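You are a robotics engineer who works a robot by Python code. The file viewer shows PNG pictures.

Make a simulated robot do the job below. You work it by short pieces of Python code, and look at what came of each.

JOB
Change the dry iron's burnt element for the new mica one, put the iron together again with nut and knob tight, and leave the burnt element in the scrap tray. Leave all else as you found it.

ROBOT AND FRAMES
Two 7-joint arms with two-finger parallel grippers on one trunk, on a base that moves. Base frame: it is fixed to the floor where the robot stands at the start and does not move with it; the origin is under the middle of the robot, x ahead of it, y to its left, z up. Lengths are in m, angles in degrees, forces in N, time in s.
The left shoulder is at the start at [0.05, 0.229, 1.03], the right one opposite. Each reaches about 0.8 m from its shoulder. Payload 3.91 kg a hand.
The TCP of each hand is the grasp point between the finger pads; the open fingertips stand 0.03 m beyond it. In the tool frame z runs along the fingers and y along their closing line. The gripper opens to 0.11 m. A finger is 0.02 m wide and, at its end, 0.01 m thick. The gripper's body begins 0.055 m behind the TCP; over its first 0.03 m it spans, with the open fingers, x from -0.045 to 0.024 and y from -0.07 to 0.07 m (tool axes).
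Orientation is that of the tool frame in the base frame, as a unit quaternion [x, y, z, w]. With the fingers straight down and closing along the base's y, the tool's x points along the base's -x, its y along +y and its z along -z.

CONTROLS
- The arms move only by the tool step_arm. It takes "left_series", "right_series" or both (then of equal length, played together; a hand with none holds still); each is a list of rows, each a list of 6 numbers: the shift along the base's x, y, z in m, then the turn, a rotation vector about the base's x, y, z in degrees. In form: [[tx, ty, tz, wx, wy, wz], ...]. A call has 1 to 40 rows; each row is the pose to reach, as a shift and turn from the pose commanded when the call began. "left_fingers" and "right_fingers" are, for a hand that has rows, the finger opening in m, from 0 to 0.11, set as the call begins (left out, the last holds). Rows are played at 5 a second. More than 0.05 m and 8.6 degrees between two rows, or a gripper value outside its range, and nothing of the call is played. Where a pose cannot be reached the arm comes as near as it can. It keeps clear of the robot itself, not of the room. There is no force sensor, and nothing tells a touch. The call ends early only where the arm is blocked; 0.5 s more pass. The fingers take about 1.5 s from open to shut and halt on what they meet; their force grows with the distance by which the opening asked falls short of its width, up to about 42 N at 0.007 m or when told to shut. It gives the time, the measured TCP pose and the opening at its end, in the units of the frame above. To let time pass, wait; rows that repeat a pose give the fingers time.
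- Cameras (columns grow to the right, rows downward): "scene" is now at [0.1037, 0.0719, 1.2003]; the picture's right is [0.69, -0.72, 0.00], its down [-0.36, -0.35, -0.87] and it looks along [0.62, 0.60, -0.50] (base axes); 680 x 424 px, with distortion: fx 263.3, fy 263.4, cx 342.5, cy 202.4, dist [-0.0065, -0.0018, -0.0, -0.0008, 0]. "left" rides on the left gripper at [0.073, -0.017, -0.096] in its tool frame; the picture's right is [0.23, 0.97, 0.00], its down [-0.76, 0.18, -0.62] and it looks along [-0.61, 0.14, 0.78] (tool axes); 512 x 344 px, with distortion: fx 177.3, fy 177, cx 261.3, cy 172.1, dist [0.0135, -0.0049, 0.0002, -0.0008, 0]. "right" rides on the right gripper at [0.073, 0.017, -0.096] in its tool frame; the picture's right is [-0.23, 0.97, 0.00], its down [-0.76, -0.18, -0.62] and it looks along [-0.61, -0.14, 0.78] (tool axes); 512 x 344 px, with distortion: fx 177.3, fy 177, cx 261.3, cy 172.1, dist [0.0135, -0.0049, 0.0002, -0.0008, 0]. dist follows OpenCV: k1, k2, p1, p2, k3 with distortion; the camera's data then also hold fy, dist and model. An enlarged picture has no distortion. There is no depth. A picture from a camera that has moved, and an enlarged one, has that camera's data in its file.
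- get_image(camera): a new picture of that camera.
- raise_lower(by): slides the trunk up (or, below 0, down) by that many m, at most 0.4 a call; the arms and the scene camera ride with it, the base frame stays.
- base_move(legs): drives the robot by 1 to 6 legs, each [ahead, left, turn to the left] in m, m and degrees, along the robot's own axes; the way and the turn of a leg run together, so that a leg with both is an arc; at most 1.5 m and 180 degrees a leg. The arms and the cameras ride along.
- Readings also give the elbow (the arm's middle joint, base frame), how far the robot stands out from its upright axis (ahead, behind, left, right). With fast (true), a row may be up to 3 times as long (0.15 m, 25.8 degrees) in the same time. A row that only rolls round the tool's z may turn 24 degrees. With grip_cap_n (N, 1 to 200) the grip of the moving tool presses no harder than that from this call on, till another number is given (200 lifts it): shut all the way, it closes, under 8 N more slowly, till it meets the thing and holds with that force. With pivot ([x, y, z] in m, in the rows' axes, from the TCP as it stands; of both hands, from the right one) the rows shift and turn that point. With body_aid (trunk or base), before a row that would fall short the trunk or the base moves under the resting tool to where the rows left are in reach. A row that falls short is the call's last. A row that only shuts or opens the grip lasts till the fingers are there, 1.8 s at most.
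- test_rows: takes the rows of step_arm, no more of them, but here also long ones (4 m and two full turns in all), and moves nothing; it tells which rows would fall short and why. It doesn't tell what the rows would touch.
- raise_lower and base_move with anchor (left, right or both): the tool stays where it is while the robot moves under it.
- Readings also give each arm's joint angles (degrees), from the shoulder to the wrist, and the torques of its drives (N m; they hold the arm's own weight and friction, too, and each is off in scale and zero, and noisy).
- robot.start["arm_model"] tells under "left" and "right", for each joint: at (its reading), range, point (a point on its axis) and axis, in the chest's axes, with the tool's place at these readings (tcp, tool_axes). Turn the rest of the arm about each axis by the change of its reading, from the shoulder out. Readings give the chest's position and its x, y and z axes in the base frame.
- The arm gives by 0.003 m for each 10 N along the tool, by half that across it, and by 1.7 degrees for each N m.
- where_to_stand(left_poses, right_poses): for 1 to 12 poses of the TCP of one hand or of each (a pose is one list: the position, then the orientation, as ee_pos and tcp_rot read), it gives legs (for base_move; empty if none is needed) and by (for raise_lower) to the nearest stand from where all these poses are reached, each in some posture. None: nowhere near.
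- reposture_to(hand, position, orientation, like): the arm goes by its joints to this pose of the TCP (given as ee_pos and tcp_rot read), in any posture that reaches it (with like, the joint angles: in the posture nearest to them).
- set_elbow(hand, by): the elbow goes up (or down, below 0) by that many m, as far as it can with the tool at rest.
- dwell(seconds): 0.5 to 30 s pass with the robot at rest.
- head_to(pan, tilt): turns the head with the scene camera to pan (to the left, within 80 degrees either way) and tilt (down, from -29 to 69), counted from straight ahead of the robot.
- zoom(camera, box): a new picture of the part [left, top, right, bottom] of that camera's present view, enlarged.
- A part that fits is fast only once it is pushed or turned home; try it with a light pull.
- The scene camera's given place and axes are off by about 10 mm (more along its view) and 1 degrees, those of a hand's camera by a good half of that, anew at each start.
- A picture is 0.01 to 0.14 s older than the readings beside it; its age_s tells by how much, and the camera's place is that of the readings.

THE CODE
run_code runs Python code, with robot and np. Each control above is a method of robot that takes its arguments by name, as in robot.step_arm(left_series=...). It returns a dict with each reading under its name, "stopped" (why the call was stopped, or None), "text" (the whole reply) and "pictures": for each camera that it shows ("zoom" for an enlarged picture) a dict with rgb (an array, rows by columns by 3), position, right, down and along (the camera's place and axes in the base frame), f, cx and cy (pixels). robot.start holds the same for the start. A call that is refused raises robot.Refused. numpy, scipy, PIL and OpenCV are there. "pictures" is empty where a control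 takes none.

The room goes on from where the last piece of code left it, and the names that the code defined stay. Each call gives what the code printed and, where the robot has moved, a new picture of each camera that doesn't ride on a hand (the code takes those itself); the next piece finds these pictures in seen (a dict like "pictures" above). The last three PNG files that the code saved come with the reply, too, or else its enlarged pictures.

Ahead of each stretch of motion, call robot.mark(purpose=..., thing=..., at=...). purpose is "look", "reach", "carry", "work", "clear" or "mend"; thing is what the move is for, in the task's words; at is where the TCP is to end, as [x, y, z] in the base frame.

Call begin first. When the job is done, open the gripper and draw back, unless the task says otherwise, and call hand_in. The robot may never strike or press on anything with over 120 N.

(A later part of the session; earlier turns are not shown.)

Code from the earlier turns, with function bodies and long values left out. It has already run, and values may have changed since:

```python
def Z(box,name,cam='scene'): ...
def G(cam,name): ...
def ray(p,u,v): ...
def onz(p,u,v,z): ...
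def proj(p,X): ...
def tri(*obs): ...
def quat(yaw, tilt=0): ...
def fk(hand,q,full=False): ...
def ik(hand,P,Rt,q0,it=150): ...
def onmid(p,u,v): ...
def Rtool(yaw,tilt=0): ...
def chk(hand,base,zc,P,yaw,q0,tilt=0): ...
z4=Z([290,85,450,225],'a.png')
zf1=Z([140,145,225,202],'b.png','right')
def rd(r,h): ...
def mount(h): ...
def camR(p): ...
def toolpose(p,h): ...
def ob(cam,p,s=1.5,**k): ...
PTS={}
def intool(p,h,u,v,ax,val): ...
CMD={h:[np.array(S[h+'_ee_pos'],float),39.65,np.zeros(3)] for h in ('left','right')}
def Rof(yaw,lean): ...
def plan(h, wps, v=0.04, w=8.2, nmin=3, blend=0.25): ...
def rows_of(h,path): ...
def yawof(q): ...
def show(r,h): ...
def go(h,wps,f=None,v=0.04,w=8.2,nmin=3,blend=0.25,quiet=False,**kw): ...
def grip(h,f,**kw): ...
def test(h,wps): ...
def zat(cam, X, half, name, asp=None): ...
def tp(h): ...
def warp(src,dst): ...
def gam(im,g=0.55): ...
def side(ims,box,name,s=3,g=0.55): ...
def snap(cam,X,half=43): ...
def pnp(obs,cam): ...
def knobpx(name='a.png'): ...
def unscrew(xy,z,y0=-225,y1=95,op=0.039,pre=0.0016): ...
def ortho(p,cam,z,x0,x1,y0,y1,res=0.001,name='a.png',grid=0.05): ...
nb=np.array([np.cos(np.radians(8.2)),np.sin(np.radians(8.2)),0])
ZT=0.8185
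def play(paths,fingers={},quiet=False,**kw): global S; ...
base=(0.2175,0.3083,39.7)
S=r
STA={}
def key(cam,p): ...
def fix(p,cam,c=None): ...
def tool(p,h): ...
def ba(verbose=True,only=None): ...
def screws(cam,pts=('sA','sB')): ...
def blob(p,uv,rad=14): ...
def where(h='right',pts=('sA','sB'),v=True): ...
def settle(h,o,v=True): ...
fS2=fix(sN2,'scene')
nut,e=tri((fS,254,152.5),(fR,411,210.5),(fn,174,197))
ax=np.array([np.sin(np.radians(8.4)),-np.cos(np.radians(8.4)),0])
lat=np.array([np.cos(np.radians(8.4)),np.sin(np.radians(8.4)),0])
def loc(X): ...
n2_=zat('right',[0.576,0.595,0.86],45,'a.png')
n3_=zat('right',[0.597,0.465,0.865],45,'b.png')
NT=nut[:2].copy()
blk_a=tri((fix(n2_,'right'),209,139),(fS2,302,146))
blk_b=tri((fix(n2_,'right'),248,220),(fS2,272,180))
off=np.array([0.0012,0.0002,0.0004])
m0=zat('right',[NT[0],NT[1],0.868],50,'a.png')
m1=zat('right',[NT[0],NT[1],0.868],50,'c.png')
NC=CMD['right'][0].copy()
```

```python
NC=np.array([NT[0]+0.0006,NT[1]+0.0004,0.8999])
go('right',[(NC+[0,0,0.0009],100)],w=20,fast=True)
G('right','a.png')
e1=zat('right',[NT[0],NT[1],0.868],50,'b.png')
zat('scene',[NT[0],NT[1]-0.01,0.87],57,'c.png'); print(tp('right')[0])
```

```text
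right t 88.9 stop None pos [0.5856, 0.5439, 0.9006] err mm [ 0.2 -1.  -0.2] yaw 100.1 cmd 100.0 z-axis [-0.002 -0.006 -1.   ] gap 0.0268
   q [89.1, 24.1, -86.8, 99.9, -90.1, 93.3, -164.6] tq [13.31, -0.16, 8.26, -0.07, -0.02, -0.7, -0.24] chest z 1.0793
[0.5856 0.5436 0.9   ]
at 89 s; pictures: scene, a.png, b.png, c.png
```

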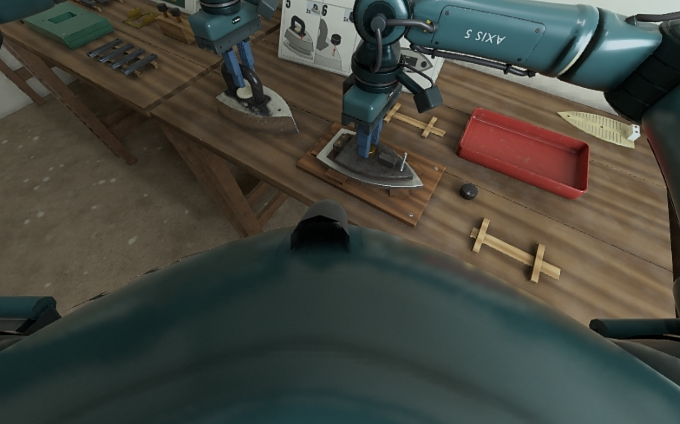

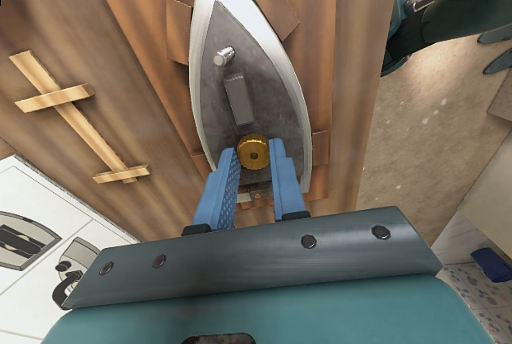

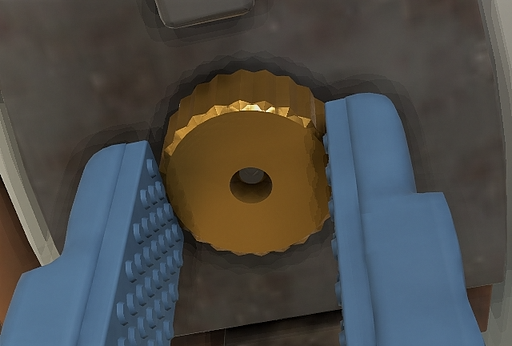

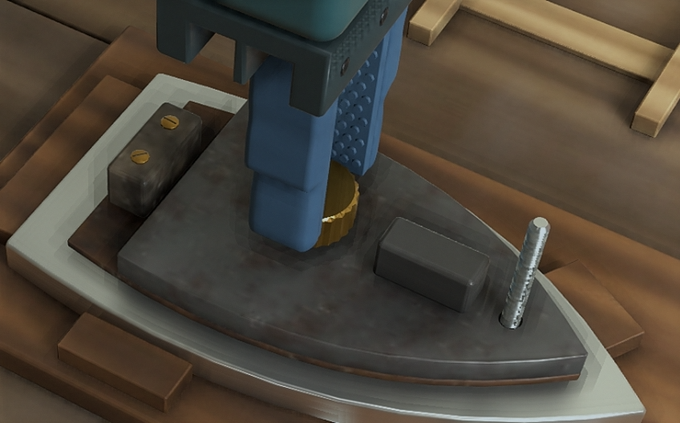

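```python
def zmeas(h='right'):
    return (S[h+'_ee_pos'][2]+tp(h)[0][2])/2
def nut_un(z,pre=0.0018):
    grip('right',0.039,quiet=True)
    go('right',[((NC[0],NC[1],0.9038),75),((NC[0],NC[1],0.9038),-214),((NC[0],NC[1],z),-230)],w=23,fast=True,quiet=True,blend=0.2)
    grip('right',0.0); a=zmeas()
    go('right',[((NC[0],NC[1],z+0.0009+pre),100)],w=22,fast=True)
    b=zmeas(); print('z',round(a,4),round(b,4),'rise',round((b-a)*1000,1),'under aim',round((b-CMD['right'][0][2])*1000,1)); return b-CMD['right'][0][2]
for i in range(2):
    d=nut_un(0.9002)
e2=zat('right',[NT[0],NT[1],0.868],50,'b.png')
zat('scene',[NT[0],NT[1]-0.01,0.87],57,'c.png');
```

```text
right t 94.1 stop None pos [0.5844, 0.5446, 0.9004] err mm [-1.  -0.3  0.2] yaw 129.6 cmd 130.0 z-axis [-0.002  0.001 -1.   ] gap 0.0266
   q [88.3, 24.2, -86.3, 100.1, -91.0, 93.2, 166.0] tq [13.02, 0.86, 7.98, 0.2, 0.0, -0.12, -0.18] chest z 1.0815
right t 97.9 stop None pos [0.5835, 0.5452, 0.9004] err mm [-1.9  0.3 -2.5] yaw 99.8 cmd 100.0 z-axis [ 0.001  0.002 -1.   ] gap 0.0266
   q [88.2, 24.2, -86.6, 100.2, -91.2, 92.9, -164.3] tq [14.27, 0.86, 9.52, 1.17, 0.47, 0.01, -0.18] chest z 1.0849
z 0.9007 0.9001 rise -0.6 under aim -2.8
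right t 102.8 stop None pos [0.5839, 0.5457, 0.8996] err mm [-1.5  0.8 -0.6] yaw 129.8 cmd 130.0 z-axis [ 0. -0. -1.] gap 0.0265
   q [86.7, 24.1, -84.1, 100.2, -92.2, 94.9, 165.7] tq [12.92, 0.66, 7.75, 0.45, 0.29, -0.09, -0.22] chest z 1.0799
right t 106.6 stop None pos [0.5841, 0.5448, 0.9001] err mm [-1.3 -0.1 -2.8] yaw 100.1 cmd 100.0 z-axis [-0.002  0.004 -1.   ] gap 0.0265
   q [87.6, 24.3, -85.8, 100.4, -91.7, 93.3, -164.4] tq [14.47, 0.57, 9.48, 0.68, 0.58, 0.08, -0.21] chest z 1.084
z 0.8996 0.9005 rise 0.9 under aim -2.4
at 107 s; pictures: scene, b.png, c.png
```

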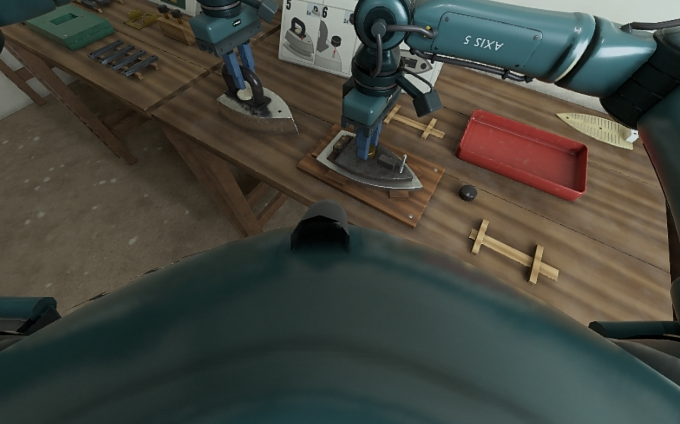

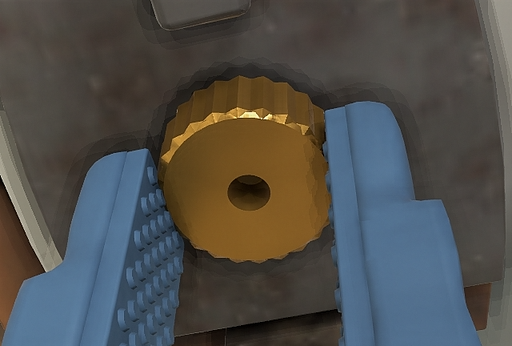

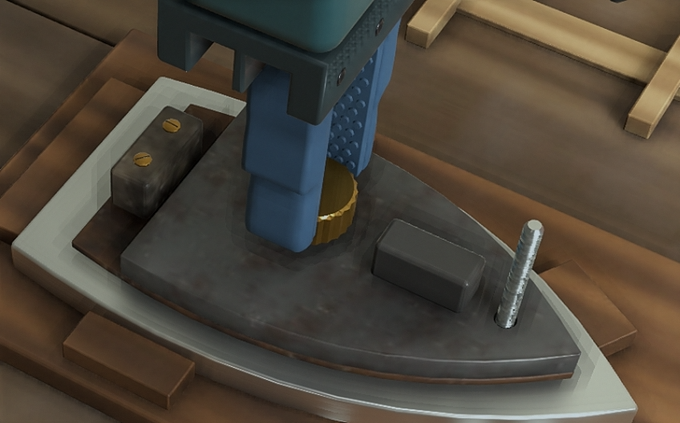

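```python
d=nut_un(0.9002,0.0013)
tq=S['right_joint torques']
if not(d>-0.0009 and tq[0]<13.4):
    d=nut_un(0.9002,0.0013)
e3=zat('right',[NT[0],NT[1],0.868],50,'b.png')
zat('scene',[NT[0],NT[1]-0.01,0.87],57,'c.png');
```

```text
right t 111.4 stop None pos [0.5838, 0.5447, 0.9008] err mm [-1.6 -0.2  0.6] yaw 129.9 cmd 130.0 z-axis [ 0.004  0.005 -1.   ] gap 0.0269
   q [83.1, 23.9, -81.4, 100.4, -95.4, 96.7, 165.6] tq [12.73, 1.33, 7.56, 1.17, 0.26, -0.01, -0.09] chest z 1.0881
right t 115.2 stop None pos [0.5836, 0.5455, 0.9005] err mm [-1.8  0.6 -1.9] yaw 99.7 cmd 100.0 z-axis [-0.     0.006 -1.   ] gap 0.0265
   q [86.8, 24.3, -85.5, 100.4, -92.5, 93.4, -164.1] tq [14.5, 0.32, 9.14, 0.74, 0.43, 0.07, -0.15] chest z 1.0881
z 0.9007 0.9008 rise 0.2 under aim -1.6
right t 120.5 stop None pos [0.5837, 0.5454, 0.9008] err mm [-1.7  0.5  0.6] yaw 129.4 cmd 130.0 z-axis [ 0. -0. -1.] gap 0.0264
   q [82.5, 23.9, -81.5, 100.3, -95.8, 96.5, 165.7] tq [11.95, 0.88, 7.05, 0.75, 0.45, 0.02, -0.2] chest z 1.0938
right t 124.4 stop None pos [0.5839, 0.5461, 0.9026] err mm [-1.5  1.2  0.2] yaw 99.7 cmd 100.0 z-axis [-0.003 -0.003 -1.   ] gap 0.0264
   q [86.9, 24.2, -86.2, 100.1, -92.3, 93.0, -164.4] tq [13.58, 0.72, 8.1, 0.01, 0.01, -0.07, -0.1] chest z 1.0938
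z 0.9007 0.9027 rise 1.9 under aim 0.3
at 124 s; pictures: scene, b.png, c.png
```

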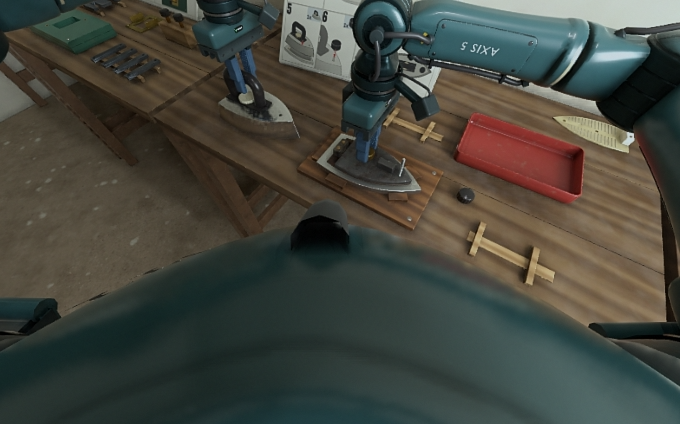

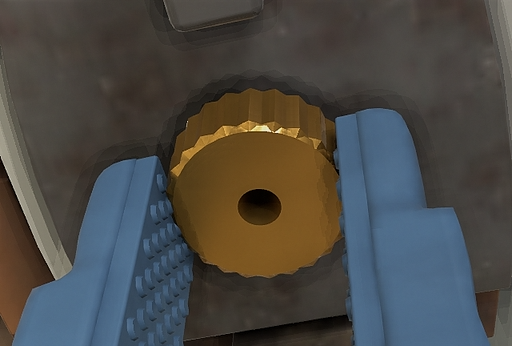

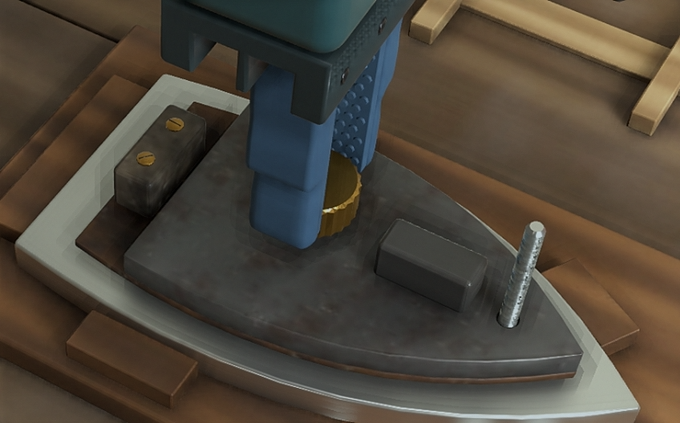

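```python
NSET=np.array([0.586,0.361,0.8602])
robot.mark(purpose='carry',thing='nut (to the bench)',at=NSET.tolist())
go('right',[((NC[0],NC[1],0.925),98)],v=0.012)
zat('scene',[NT[0],NT[1]-0.01,0.875],57,'a.png');
e4=zat('right',[NT[0],NT[1],0.885],50,'b.png')
```

```text
right t 125.5 stop None pos [0.5847, 0.5445, 0.9249] err mm [-0.7 -0.4 -0.1] yaw 97.9 cmd 98.0 z-axis [-0.001 -0.002 -1.   ] gap 0.0264
   q [88.8, 24.0, -84.6, 99.8, -90.1, 95.1, -162.4] tq [13.07, 0.94, 8.26, -0.03, 0.06, -0.05, -0.13] chest z 1.0938
at 126 s; pictures: scene, a.png, b.png
```

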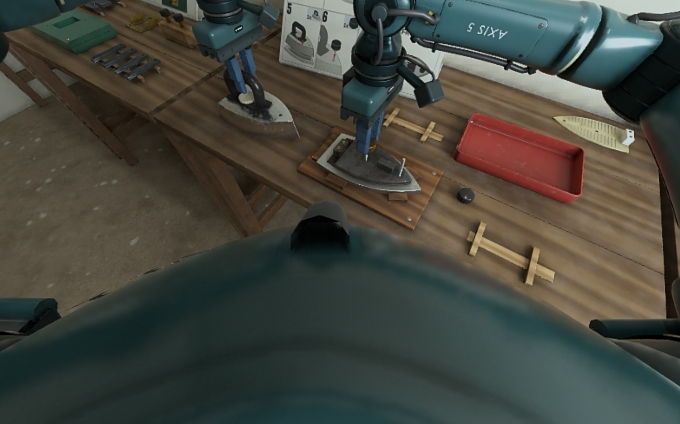

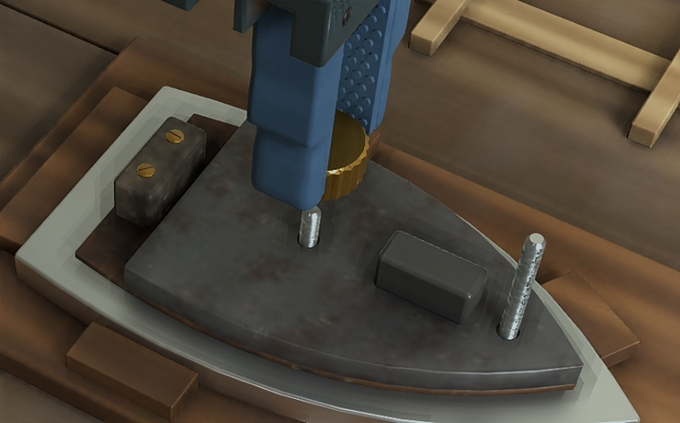

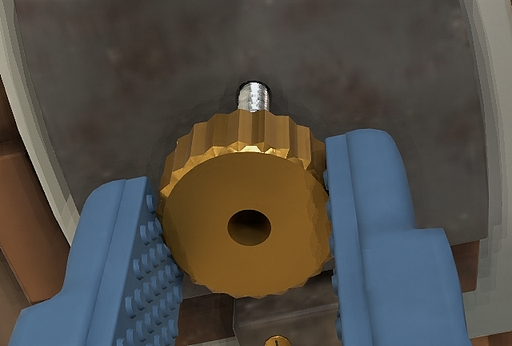

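```python
go('right',[((NC[0],NC[1]-0.005,0.957),92),((0.587,0.40,0.955),52),((NSET[0],NSET[1],0.90),45),((NSET[0],NSET[1],0.868),45)],v=0.035,blend=0.35)
Pn=where('right',('sA',))
go('right',[(NSET,None)],v=0.006)
qn=zat('right',[NSET[0],NSET[1],0.83],50,'a.png')
robot.mark(purpose='clear',thing='nut',at=[NSET[0],NSET[1],0.92])
grip('right',0.044)
qn2=zat('right',[NSET[0],NSET[1],0.83],50,'b.png')
where('scene')
sP=zat('scene',[0.588,0.515,0.865],57,'c.png')
```

```text
right t 128.3 stop None pos [0.5836, 0.362, 0.8674] err mm [-2.4  1.  -0.6] yaw 45.0 cmd 45.0 z-axis [-0.001  0.002 -1.   ] gap 0.0264
   q [80.8, 58.1, -89.3, 135.1, -98.5, 88.4, -108.3] tq [9.23, 2.16, 6.87, 0.71, 0.12, -0.06, -0.16] chest z 1.0968
TCP by marks [0.5838 0.3611 0.8674] minus cmd [-2.2  0.1 -0.6] res [-0.1 -0.1] yaw 45.04 [-0.0019  0.0003]
right t 129.0 stop None pos [0.5848, 0.362, 0.8611] err mm [-1.2  1.   0.9] yaw 45.0 cmd 45.0 z-axis [-0.001  0.002 -1.   ] gap 0.0264
   q [80.0, 58.2, -89.8, 134.7, -99.6, 87.7, -108.7] tq [7.74, 2.38, 6.03, 0.78, -0.19, -0.27, -0.13] chest z 1.0969
right t 129.6 stop None pos [0.5857, 0.3607, 0.8609] err mm [-0.3 -0.3  0.7] yaw 44.7 cmd 45.0 z-axis [ 0.001  0.003 -1.   ] gap 0.0436
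   q [79.9, 58.2, -89.8, 134.7, -99.7, 87.7, -108.3] tq [8.98, 1.68, 6.93, 0.85, 0.09, -0.1, -0.19] chest z 1.0968
scene corr [ 1.3  0.1 -1.7] [-0.08  0.35  0.79] [ 12.6  -2.3 -13.7   2.6]
at 130 s; pictures: scene, a.png, b.png, c.png
```

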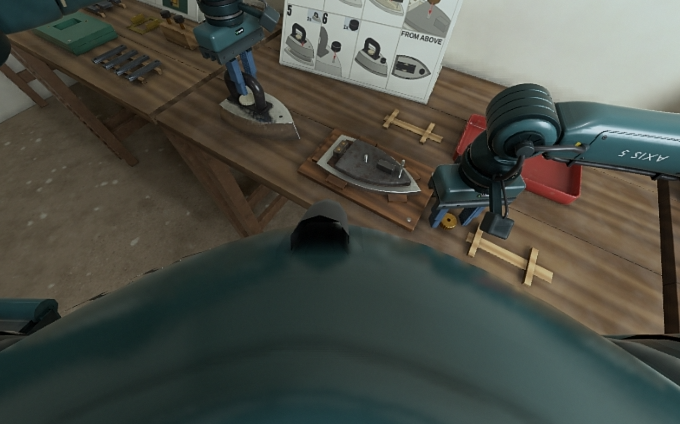

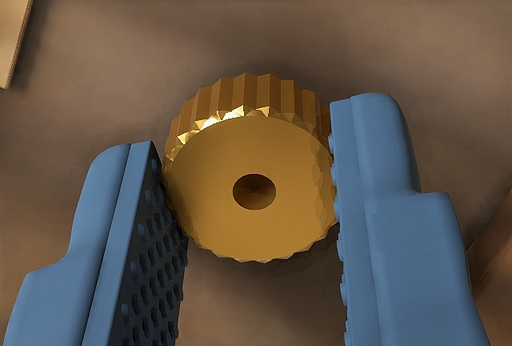

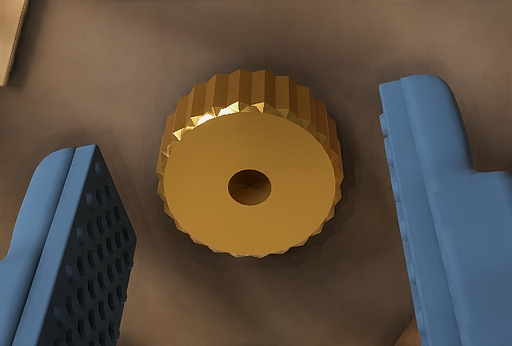

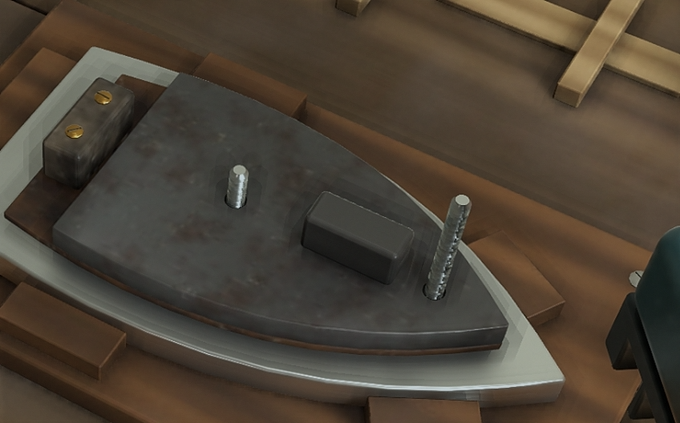

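```python
STA.pop(key('scene',sP),None); where('scene',('sA',))
fP=fix(sP,'scene')
print('stud1',onz(fP,239.5,170,0.8696),'stud2',onz(fP,462,200.5,0.897))
f4=fix(z4,'scene'); ff=fix(zf1,'right')
print(tri((f4,498,141),(ff,195,17)),tri((f4,511,147),(ff,166,13)),tri((f4,422,44),(ff,420,216)),tri((f4,435,47),(ff,396,211)))
sR=zat('scene',[0.76,0.54,0.82],57,'a.png')
LG=np.r_[nut[:2],0]+0.0365*ax; print(LG)
test('right',[((NSET[0],NSET[1],0.95),60),((LG[0],LG[1],0.95),98.4),((LG[0],LG[1],0.888),98.4),((LG[0],LG[1],0.955),98.4),((0.77,0.53,0.955),98.4),((0.77,0.53,0.87),98.4)]);
print(chk('right',base,1.097,(0.77,0.53,0.87),98.4,[88,24,-85,100,-90,95,-162]))
```

```text
scene corr [ 0.1 -0.1  0. ] [-0.02 -0.01 -0.01] [0.1 0. ]
stud1 [0.5844 0.5447 0.8696] stud2 [0.5951 0.4757 0.897 ]
(array([0.7272, 0.503 , 0.8257]), [0.0004, 0.0004]) (array([0.7305, 0.4934, 0.8241]), [0.0002, 0.0002]) (array([0.7827, 0.6023, 0.8257]), [0.0003, 0.0003]) (array([0.7846, 0.5925, 0.8262]), [0.0004, 0.0004])
[0.5901 0.5084 0.    ]
right hand would fall short: row 5, 6 (row 5: joint 7 at its end (1 is at the shoulder); short by 0.123 m and 0.0 degrees; another posture of the arm reaches the last pose; with body_aid the robot looks for a place from which the rows are in reach)
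(array([  88.1074,   29.622 ,  -93.8417,   70.9735,  -90.0447,   84.9171,
       -172.    ]), np.float64(0.0883025826411335))
at 130 s; pictures: scene, a.png
```

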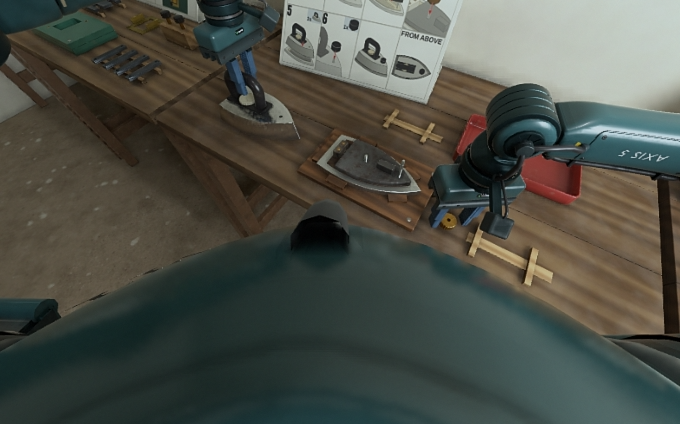

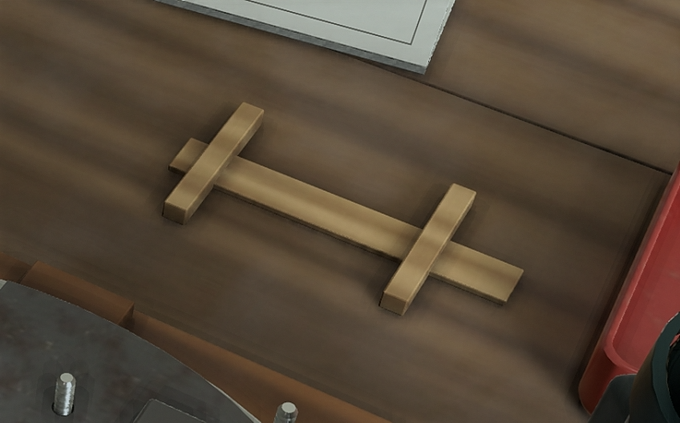

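```python
fr_=fix(sR,'scene')
cA=np.mean([onz(fr_,*uv,0.8262) for uv in [(384,292),(406,301),(454,184),(476,192)]],0)
cB=np.mean([onz(fr_,*uv,0.8262) for uv in [(165,201),(185,209),(245,102),(264,110)]],0)
print(cA,cB,np.linalg.norm(cA-cB),np.degrees(np.arctan2((cA-cB)[0],(cB-cA)[1])))
PY=-81.6
robot.mark(purpose='reach',thing='pressure plate (lug)',at=[LG[0],LG[1],0.889])
go('right',[((NSET[0],NSET[1],0.935),35),((LG[0]+0.0005,LG[1]-0.03,0.945),-60),((LG[0]+0.0005,LG[1],0.935),PY)],f=None,v=0.035,blend=0.35)
where('right')
g1=zat('right',[0.588,0.525,0.865],60,'a.png')
fg=fix(g1,'right'); print(proj(fg,[0.5845,0.5446,0.8696]),proj(fg,[0.595,0.4757,0.897]))
for a_,l_ in [(0.026,0.007),(0.026,-0.007),(0.058,0.007),(0.058,-0.007)]: print(proj(fg,np.r_[nut[:2],0.869]+a_*ax+l_*lat))
G('right','b.png');
```

```text
[0.7639 0.5032 0.8262] [0.751  0.5925 0.8262] 0.09021928613857506 8.2256343281117
right t 133.7 stop None pos [0.5895, 0.5089, 0.9341] err mm [-1.1  0.5 -0.9] yaw -82.0 cmd -81.6 z-axis [ 0.    -0.006 -1.   ] gap 0.0436
   q [93.9, 30.7, -88.0, 107.3, -85.6, 93.1, 18.5] tq [12.46, 1.34, 8.2, -0.25, 0.04, -0.05, -0.13] chest z 1.0891
TCP by marks [0.5966 0.5085 0.9354] minus cmd [6.  0.1 0.4] res [ 0.4  3.3  2.6 -3.3] yaw -81.36 [ 0.0078 -0.0027]
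[221.5976  86.9377] [305.545  436.1362]
[289.8919 200.3621]
[228.5606 213.9846]
[322.4647 321.9366]
[267.2606 333.0296]
at 134 s; pictures: scene, a.png, b.png
```

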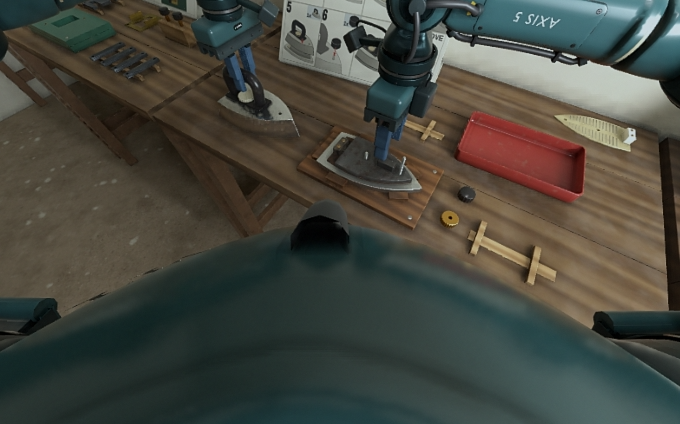

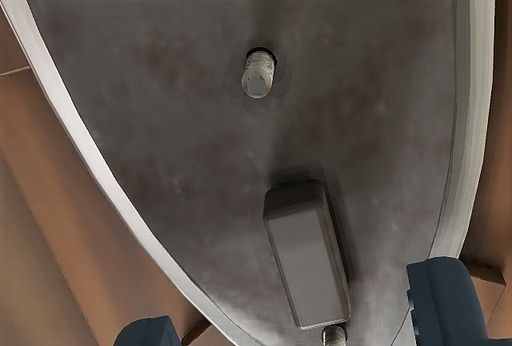

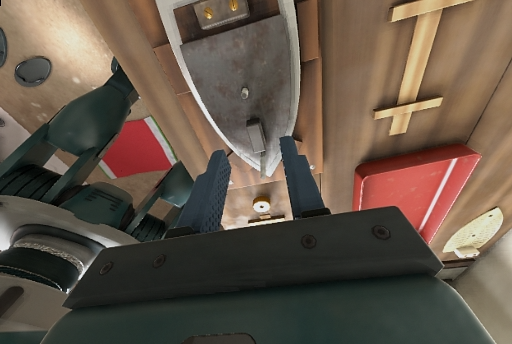

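```python
STA.pop(key('right',g1),None)
PTS['stud1']=np.array([0.5845,0.5446,0.8696])
g2=zat('right',PTS['stud2'],43,'a.png'); g3=zat('right',PTS['stud1'],43,'b.png')
print(proj(fix(g2,'right'),PTS['stud2']),proj(fix(g3,'right'),PTS['stud1']))
g4=zat('right',blk_a[0]/2+blk_b[0]/2,43,'c.png'); print(proj(fix(g4,'right'),blk_a[0]),proj(fix(g4,'right'),blk_b[0]))
```

```text
[256.4636 174.311 ] [253.5465 171.9054]
[334.6684  21.1021] [185.0406  70.5231]
at 134 s; pictures: a.png, b.png, c.png
```

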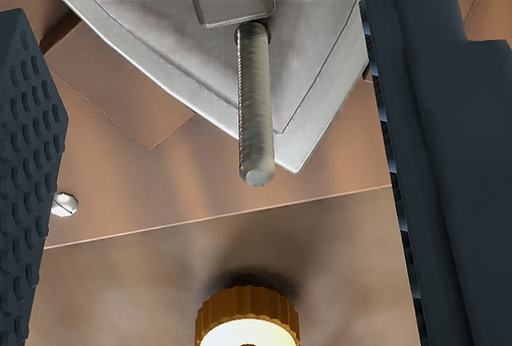

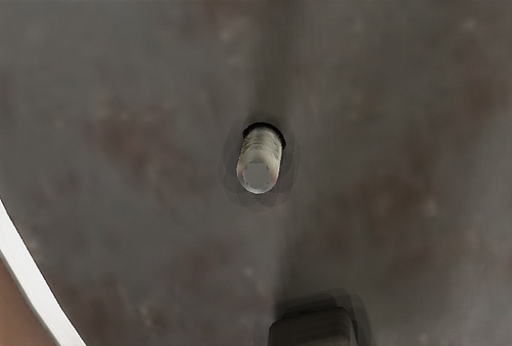

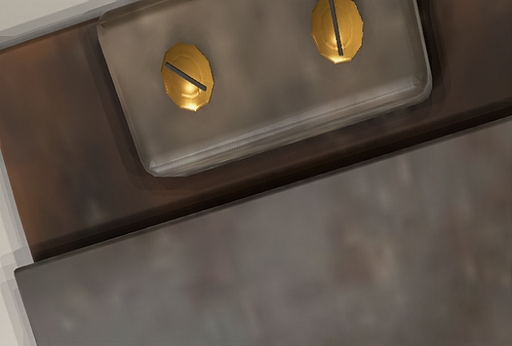

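```python
Pn=settle('right',[(g2,PTS['stud2'],np.array([256.5,178.5])),(g3,PTS['stud1'],np.array([257,175])),(g4,blk_b[0],np.array([187.5,77])),(g4,blk_a[0],np.array([337.5,28]))])
off=CMD['right'][0]-Pn
PG=np.r_[LG[:2],0.8878]+off; PGY=PY+0.3
go('right',[(PG,PGY)],f=0.034,v=0.018)
gp0=Z([190,60,300,200],'a.png','right')
grip('right',0.0)
BOXP=[195,70,281,128]
gp1=Z(BOXP,'b.png','right'); print(proj(fix(gp1,'right'),PTS['stud1']))
gpfull=G('right','c.png'); print(tool(gp1,'right')[0])
```

```text
TCP by marks [0.5898 0.5084 0.9342] minus cmd [-0.8 -0.  -0.8] res [ 0.9 -0.7 -1.4  1.   0.5 -0.2 -0.  -0.3] yaw -81.96 [ 0.0014 -0.0012]
right t 135.1 stop None pos [0.5887, 0.5102, 0.8881] err mm [-2.2  1.8 -0.5] yaw -81.4 cmd -81.3 z-axis [-0.002  0.001 -1.   ] gap 0.0338
   q [89.2, 30.9, -91.0, 107.6, -90.9, 88.8, 17.8] tq [11.79, 1.57, 7.85, 0.13, -0.16, -0.21, -0.05] chest z 1.0891
right t 135.8 stop None pos [0.5883, 0.5098, 0.8879] err mm [-2.6  1.4 -0.7] yaw -81.5 cmd -81.3 z-axis [-0.002  0.001 -1.   ] gap 0.0138
   q [89.1, 31.0, -91.0, 107.7, -91.0, 88.8, 17.9] tq [12.16, 0.91, 8.02, 0.33, -0.05, -0.19, -0.19] chest z 1.0891
[265.9341 285.3551]
[0.5901 0.5093 0.8878]
at 136 s; pictures: scene, a.png, b.png, c.png
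```

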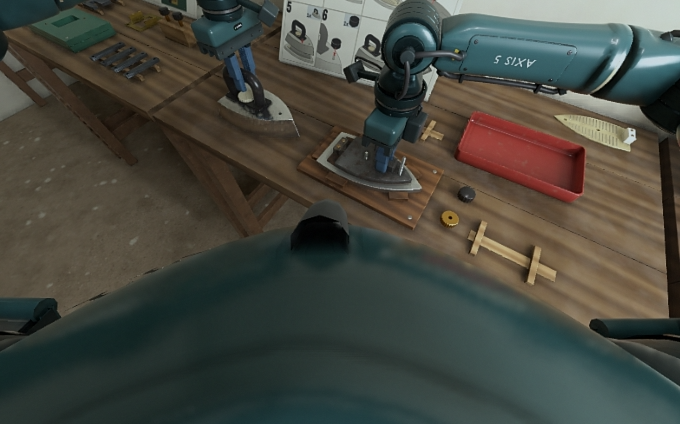

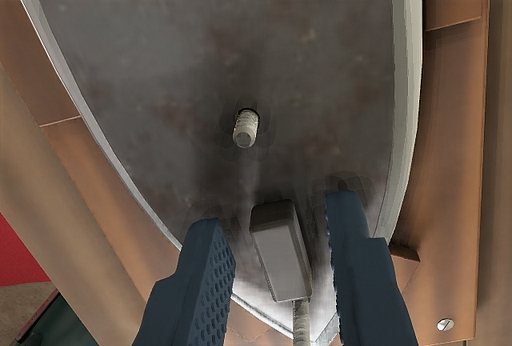

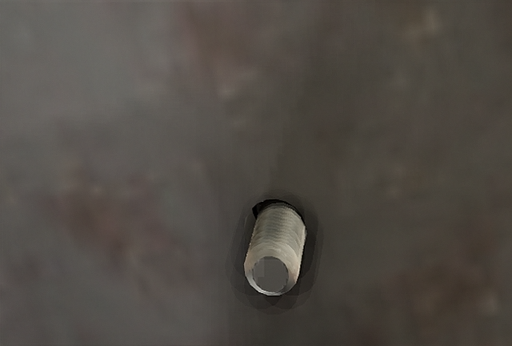

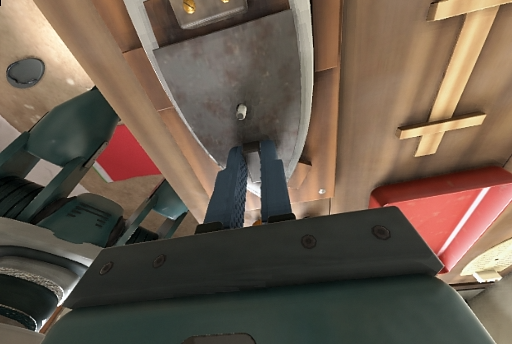

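```python
robot.mark(purpose='carry',thing='pressure plate (to the rack)',at=[0.762,0.52,0.869])
PG2=PG+[0.0005,0,0]
go('right',[(PG2+[0,0,0.022],None)],v=0.009)
gp2=Z(BOXP,'a.png','right')
zat('scene',[0.588,0.515,0.865],65,'b.png');
gp2full=G('right','c.png')
```

```text
right t 137.3 stop None pos [0.5909, 0.5087, 0.9086] err mm [-0.5  0.3 -2. ] yaw -81.4 cmd -81.3 z-axis [-0.002 -0.006 -1.   ] gap 0.0137
   q [91.1, 30.9, -89.3, 107.4, -88.4, 91.0, 17.7] tq [14.4, 0.7, 9.85, -0.14, 0.02, -0.19, -0.1] chest z 1.0891
at 137 s; pictures: scene, a.png, b.png, c.png
```

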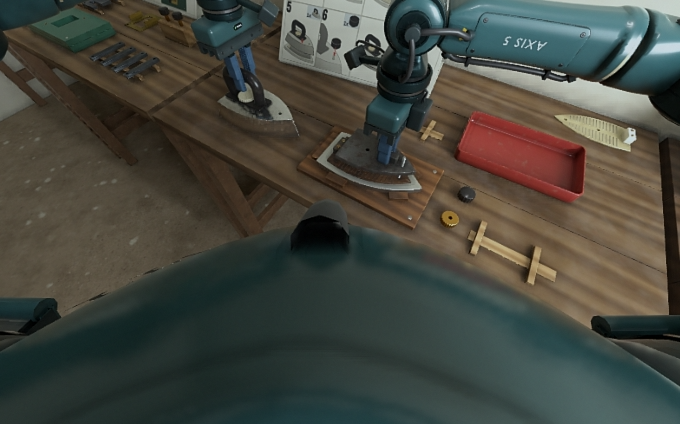

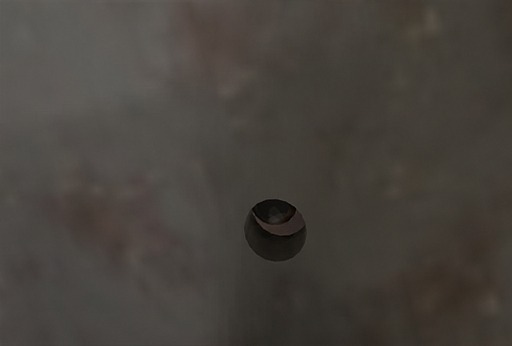

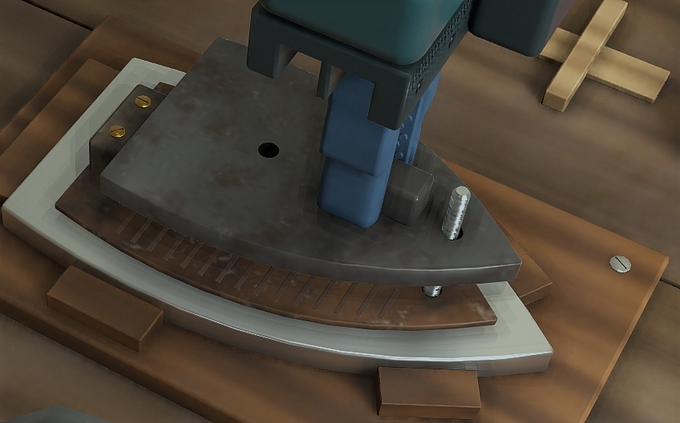

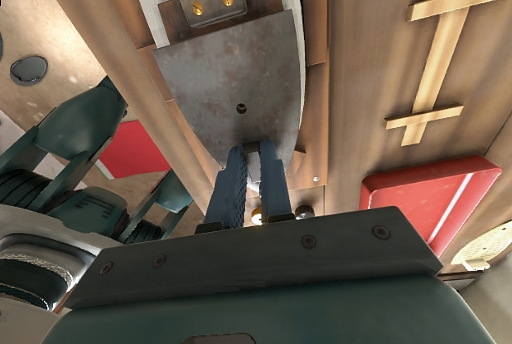

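```python
PSET=np.r_[(cB+0.064*ax)[:2]+[0.0008,0],0.8693]; print(PSET)
go('right',[((PG2[0],PG2[1],0.962),None),((PSET[0]-0.01,PSET[1],0.958),None),((PSET[0],PSET[1],0.882),None)],v=0.026,blend=0.25)
zat('scene',[0.76,0.54,0.84],57,'a.png');
G('right','b.png'); gp3=Z(BOXP,'c.png','right')
```

```text
[0.7612 0.5292 0.8693]
right t 141.0 stop None pos [0.7606, 0.5304, 0.8833] err mm [-0.6  1.2  1.3] yaw -81.4 cmd -81.3 z-axis [ 0.002 -0.004 -1.   ] gap 0.0137
   q [87.5, 30.3, -89.6, 73.8, -91.9, 88.7, -15.3] tq [17.6, 1.66, 9.49, 0.21, 0.03, -0.15, -0.09] chest z 1.0932
at 141 s; pictures: scene, a.png, b.png, c.png
```

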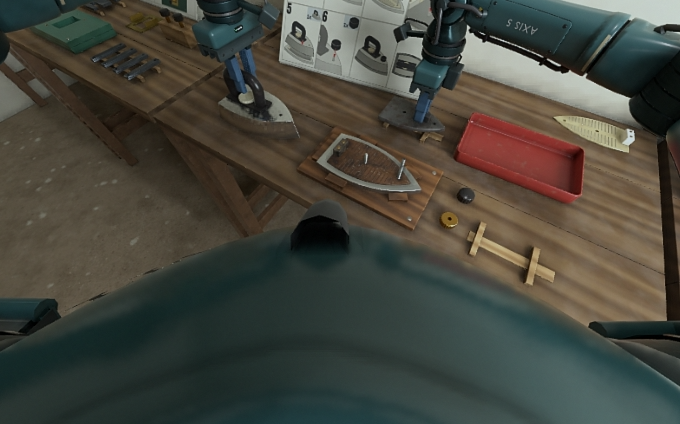

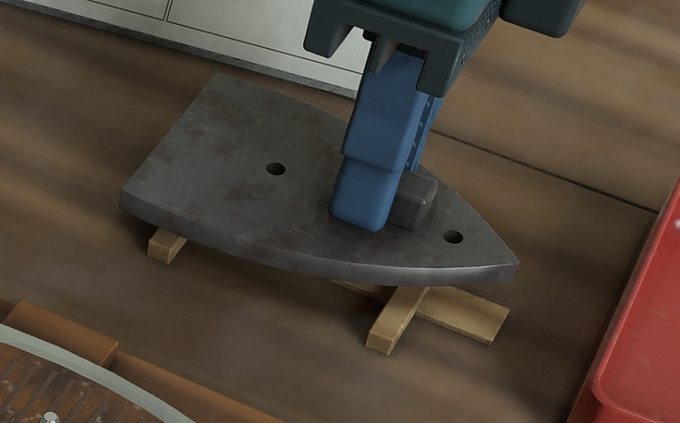

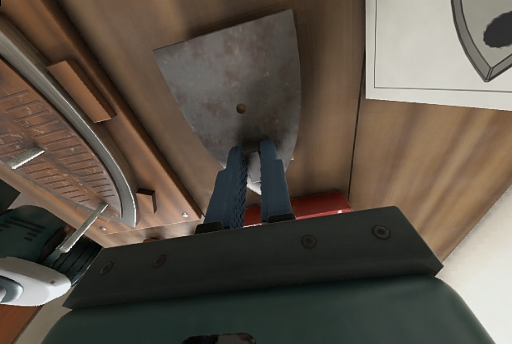

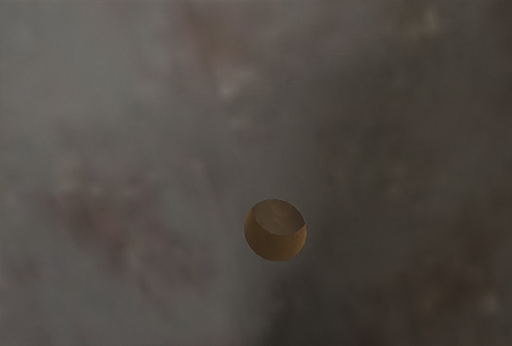

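```python
print(tp('right')[0])
PSET[2]=0.8683
go('right',[(PSET,None)],v=0.007)
print(tp('right')[0])
robot.mark(purpose='clear',thing='pressure plate',at=[PSET[0],PSET[1],0.93])
grip('right',0.036)
gp4=Z(BOXP,'a.png','right')
where('scene')
sE=zat('scene',[0.585,0.535,0.85],65,'b.png')
sNew=Z([548,100,652,165],'c.png')
```

```text
[0.7608 0.5298 0.8814]
right t 142.1 stop None pos [0.76, 0.5302, 0.8693] err mm [-1.2  1.   1. ] yaw -81.4 cmd -81.3 z-axis [ 0.    -0.003 -1.   ] gap 0.0137
   q [86.3, 30.2, -90.0, 73.6, -92.6, 87.4, -15.4] tq [16.7, 1.76, 9.67, 0.32, 0.06, -0.28, -0.21] chest z 1.0932
[0.761  0.5285 0.8699]
right t 143.7 stop None pos [0.7599, 0.5288, 0.8671] err mm [-1.3 -0.4 -1.2] yaw -81.6 cmd -81.3 z-axis [-0.001 -0.002 -1.   ] gap 0.0355
   q [86.1, 30.3, -90.1, 73.6, -92.6, 87.2, -15.4] tq [14.98, 0.62, 7.92, -0.17, -0.01, -0.11, -0.15] chest z 1.0932
scene corr [ 0.1 -0.1 -0. ] [-0.02 -0.   -0.  ] [ 0.2  0.  -0.2  0. ]
at 144 s; pictures: scene, a.png, b.png, c.png
```

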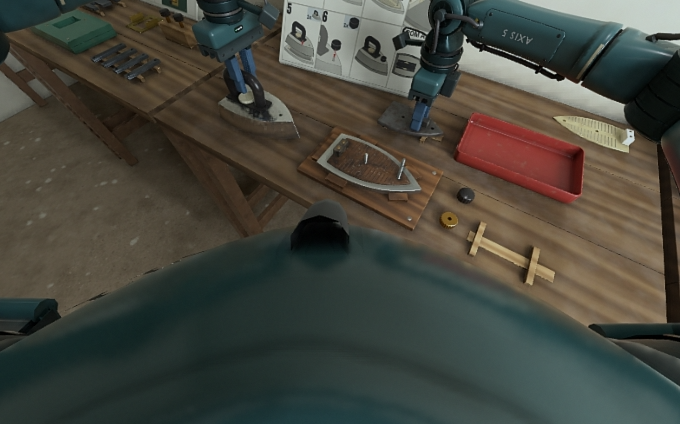

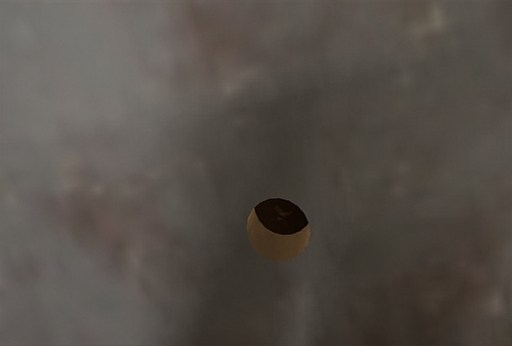

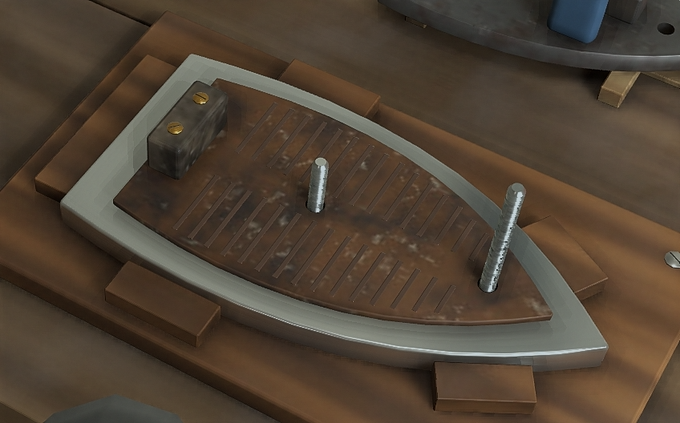

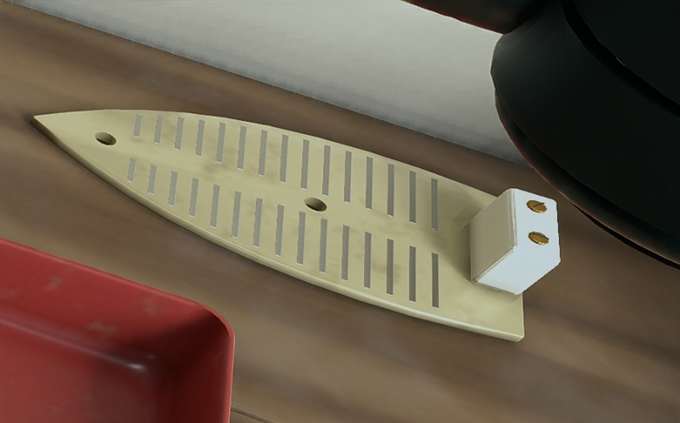

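```python
fN=fix(sNew,'scene'); fE=fix(sE,'scene')
h2=onz(fN,105.5,138.5,ZT+.003);h1=onz(fN,315.5,204.5,ZT+.003);tipn=onz(fN,33,117,ZT+.003)
ba1=onz(fN,537,206.5,ZT+.0214);ba2=onz(fN,539,238,ZT+.0214)
print(tipn,h2,h1,ba1,ba2,np.linalg.norm(h2-h1),np.linalg.norm((ba1+ba2)[:2]/2-h1[:2]),np.linalg.norm(ba1-ba2))
print('axis',np.degrees(np.arctan2(*(h2-h1)[1::-1])))
print('wall',[onz(fN,*uv,ZT) for uv in [(0,2),(300,100),(520,165)]],[onz(fN,*uv,ZT)@nb for uv in [(0,2),(300,100),(520,165)]],(ba1+ba2)@nb/2)
print('studs',onz(fE,320.5,161.5,.8696),onz(fE,517,187.5,.897),'blk',onz(fE,201,98,.8639),onz(fE,175,128.5,.8639))
sT=Z([450,105,595,210],'a.png'); fT=fix(sT,'scene')
print(S['chest position'])
```

```text
[1.0097 0.3009 0.8215] [1.0151 0.2763 0.8215] [1.028  0.2071 0.8215] [1.0454 0.1545 0.8399] [1.0278 0.1511 0.8399] 0.07031621490159054 0.05500260271294009 0.017864428587584677
axis 100.57034577586145
wall [array([1.0791, 0.3321, 0.8185]), array([1.0937, 0.2243, 0.8185]), array([1.1079, 0.152 , 0.8185])] [np.float64(1.1154169371685456), np.float64(1.114510406712196), np.float64(1.1182925297887367)] 1.0478075685068673
studs [0.5843 0.5448 0.8696] [0.5951 0.4759 0.897 ] blk [0.5852 0.6007 0.8639] [0.567  0.598  0.8639]
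[0.2173, 0.3074, 1.0932]
at 144 s; pictures: a.png
```

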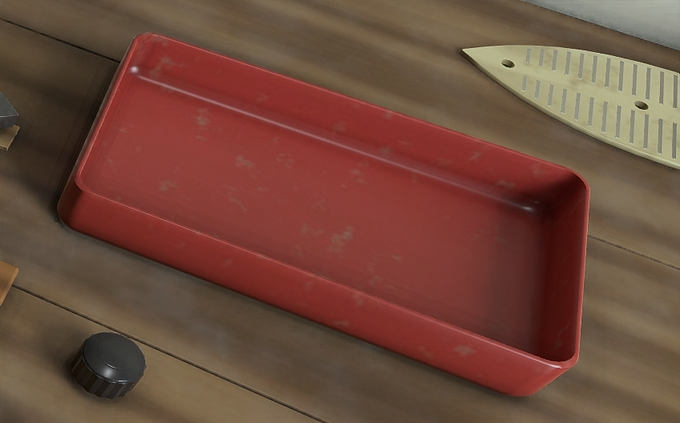

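```python
cs=[onz(fT,*uv,0.8485) for uv in [(137,31),(593,180),(579,369),(72,186)]]; print(cs); TC=np.mean(cs,0); print('tray',TC, onz(fT,58,222,ZT),onz(fT,527,399,ZT))
BK=(blk_a[0]+blk_b[0])/2+[-0.0004,0,0]; print(BK)
robot.mark(purpose='reach',thing='burnt element (terminal block)',at=[BK[0],BK[1],0.879])
go('right',[((PSET[0],PSET[1],0.935),-75),((BK[0]+0.03,BK[1]-0.005,0.945),-5),((BK[0]+0.001,BK[1],0.912),8.4)],v=0.035,blend=0.35)
b1=zat('right',BK,43,'a.png'); b2=zat('right',PTS['stud1']-[0,0,.01],43,'b.png'); b3=zat('right',PTS['stud2']-[0,0,.025],60,'c.png')
print(proj(fix(b1,'right'),blk_a[0]),proj(fix(b1,'right'),blk_b[0]),proj(fix(b2,'right'),PTS['stud1']),proj(fix(b3,'right'),PTS['stud2']))
```

```text
[array([0.858 , 0.4499, 0.8485]), array([0.9031, 0.2235, 0.8485]), array([0.773 , 0.1988, 0.8485]), array([0.7259, 0.4232, 0.8485])]
tray [0.815  0.3239 0.8485] [0.7313 0.4215 0.8185] [0.7757 0.2003 0.8185]
[0.5763 0.5994 0.8639]
right t 147.0 stop None pos [0.5755, 0.5995, 0.9131] err mm [-1.8  0.1  1.1] yaw 8.3 cmd 8.4 z-axis [ 0.002 -0.002 -1.   ] gap 0.0355
   q [89.6, 14.3, -87.6, 87.5, -90.6, 92.3, -75.4] tq [13.4, 0.71, 8.17, 0.31, -0.04, -0.18, -0.1] chest z 1.0932
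[267.7365 223.3335] [238.241  121.6914] [236.5858 208.0088] [183.5772 252.5172]
at 147 s; pictures: scene, a.png, b.png, c.png
```

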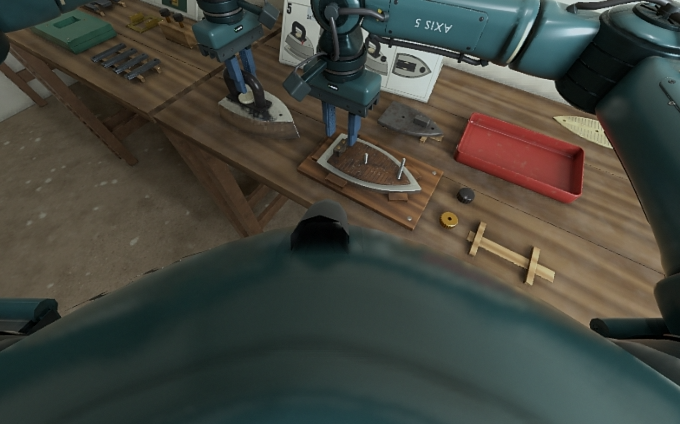

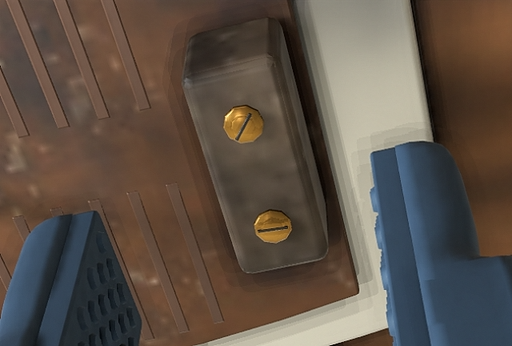

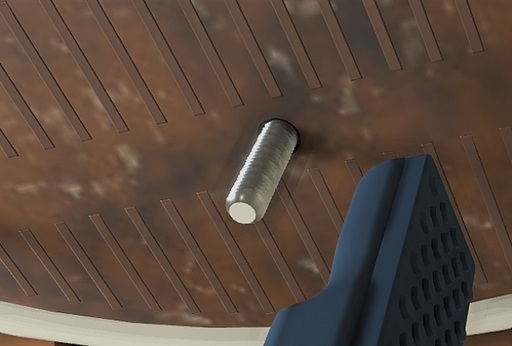

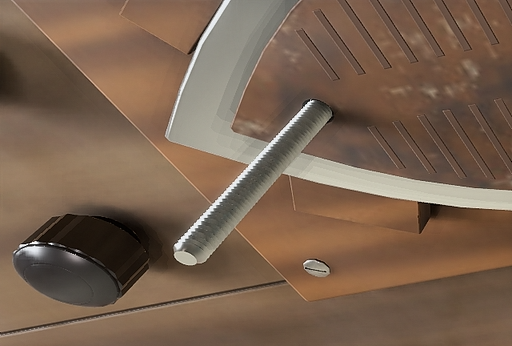

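```python
PTS['bA']=np.array([0.5852,0.6007,0.8639]);PTS['bB']=np.array([0.5674,0.5981,0.8639])
ob('right',b1,1.2,bA=(272.5,226),bB=(243,124)); ob('right',b2,1.2,stud1=(242,212)); ob('right',b3,1.2,stud2=(185,257),sB=(316.5,267.5))
ob('scene',sE,1.2,stud1=(320.5,161.5),stud2=(517,187.5),bA=(201,98),bB=(175,128.5)); screws('scene')
ob('right',g2,1.2,stud2=(256.5,178.5)); ob('right',g3,1.2,stud1=(257,175)); ob('right',g4,1.2,bB=(187.5,77),bA=(337.5,28))
ob('right',n2_,1.2,bA=(209,139),bB=(248,220)); ob('right',n3_,1.2,stud2=(254,260))
ba(only=('sA','sB','stud1','stud2','bA','bB','nut'))
Pn,Rt=tool(b1,'right'); yw=np.degrees(np.arctan2(-Rt[0,1],Rt[1,1])); print(Pn,yw,Rt[:,2])
d=PTS['stud2']-PTS['stud1']; print('iron yaw',np.degrees(np.arctan2(d[0],-d[1])),np.linalg.norm(d[:2])); d=PTS['stud2']-(PTS['bA']+PTS['bB'])/2; print(np.degrees(np.arctan2(d[0],-d[1])),np.linalg.norm(d[:2]))
```

```text
scene sA [-0.8 -0.3]
scene sB [-0.5 -0.3]
scene [  5.2   1.6 -18.7] [ 0.47  0.46 -0.66] sd [1.5 1.9 1.6] [0.22 0.16 0.13]
left [ 7.6 -1.8  9.5] [-0.53  0.03 -0.34] sd [1. 1. 1.] [0.3  0.33 0.19]
right [ 4.2 -5.1 -0.1] [0.04 0.66 0.17] sd [0.4 0.7 1. ] [0.14 0.12 0.1 ]
finger [-0.0797  0.707  -0.1871] cost 23.4 329
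bA [0.5856 0.6007 0.8637] [0.4 0.5 1.3]
bB [0.5678 0.598  0.8636] [0.4 0.5 1.3]
nut [0.5848 0.5445 0.8723] [0.4 0.5 1.3]
sA [0.5434 0.4153 0.832 ] [0.4 0.4 1.2]
sB [0.662  0.4328 0.8321] [0.4 0.5 1.3]
stud1 [0.5849 0.5445 0.8694] [0.4 0.4 1.2]
stud2 [0.595  0.4755 0.8975] [0.3 0.4 1.2]
[('dial', 'scene', array([-0.8, -0.7])), ('sA', 'scene', array([1. , 0.3])), ('dial', 'scene', array([-0.7, -1. ])), ('sA', 'left', array([-0.8,  2.4])), ('sB', 'left', array([-1. ,  2.8])), ('sA', 'right', array([0.4, 1.4])), ('sB', 'right', array([0.3, 1.9])), ('sA', 'right', array([0.6, 0.8]))]
[0.5761 0.5988 0.913 ] 8.183325440466167 [ 0.0008 -0.0012 -1.    ]
iron yaw 8.37383952674997 0.06978439462491164
8.41101511855146 0.12522032121417778
at 147 s; pictures: 443_zoom.png, 445_zoom.png
```

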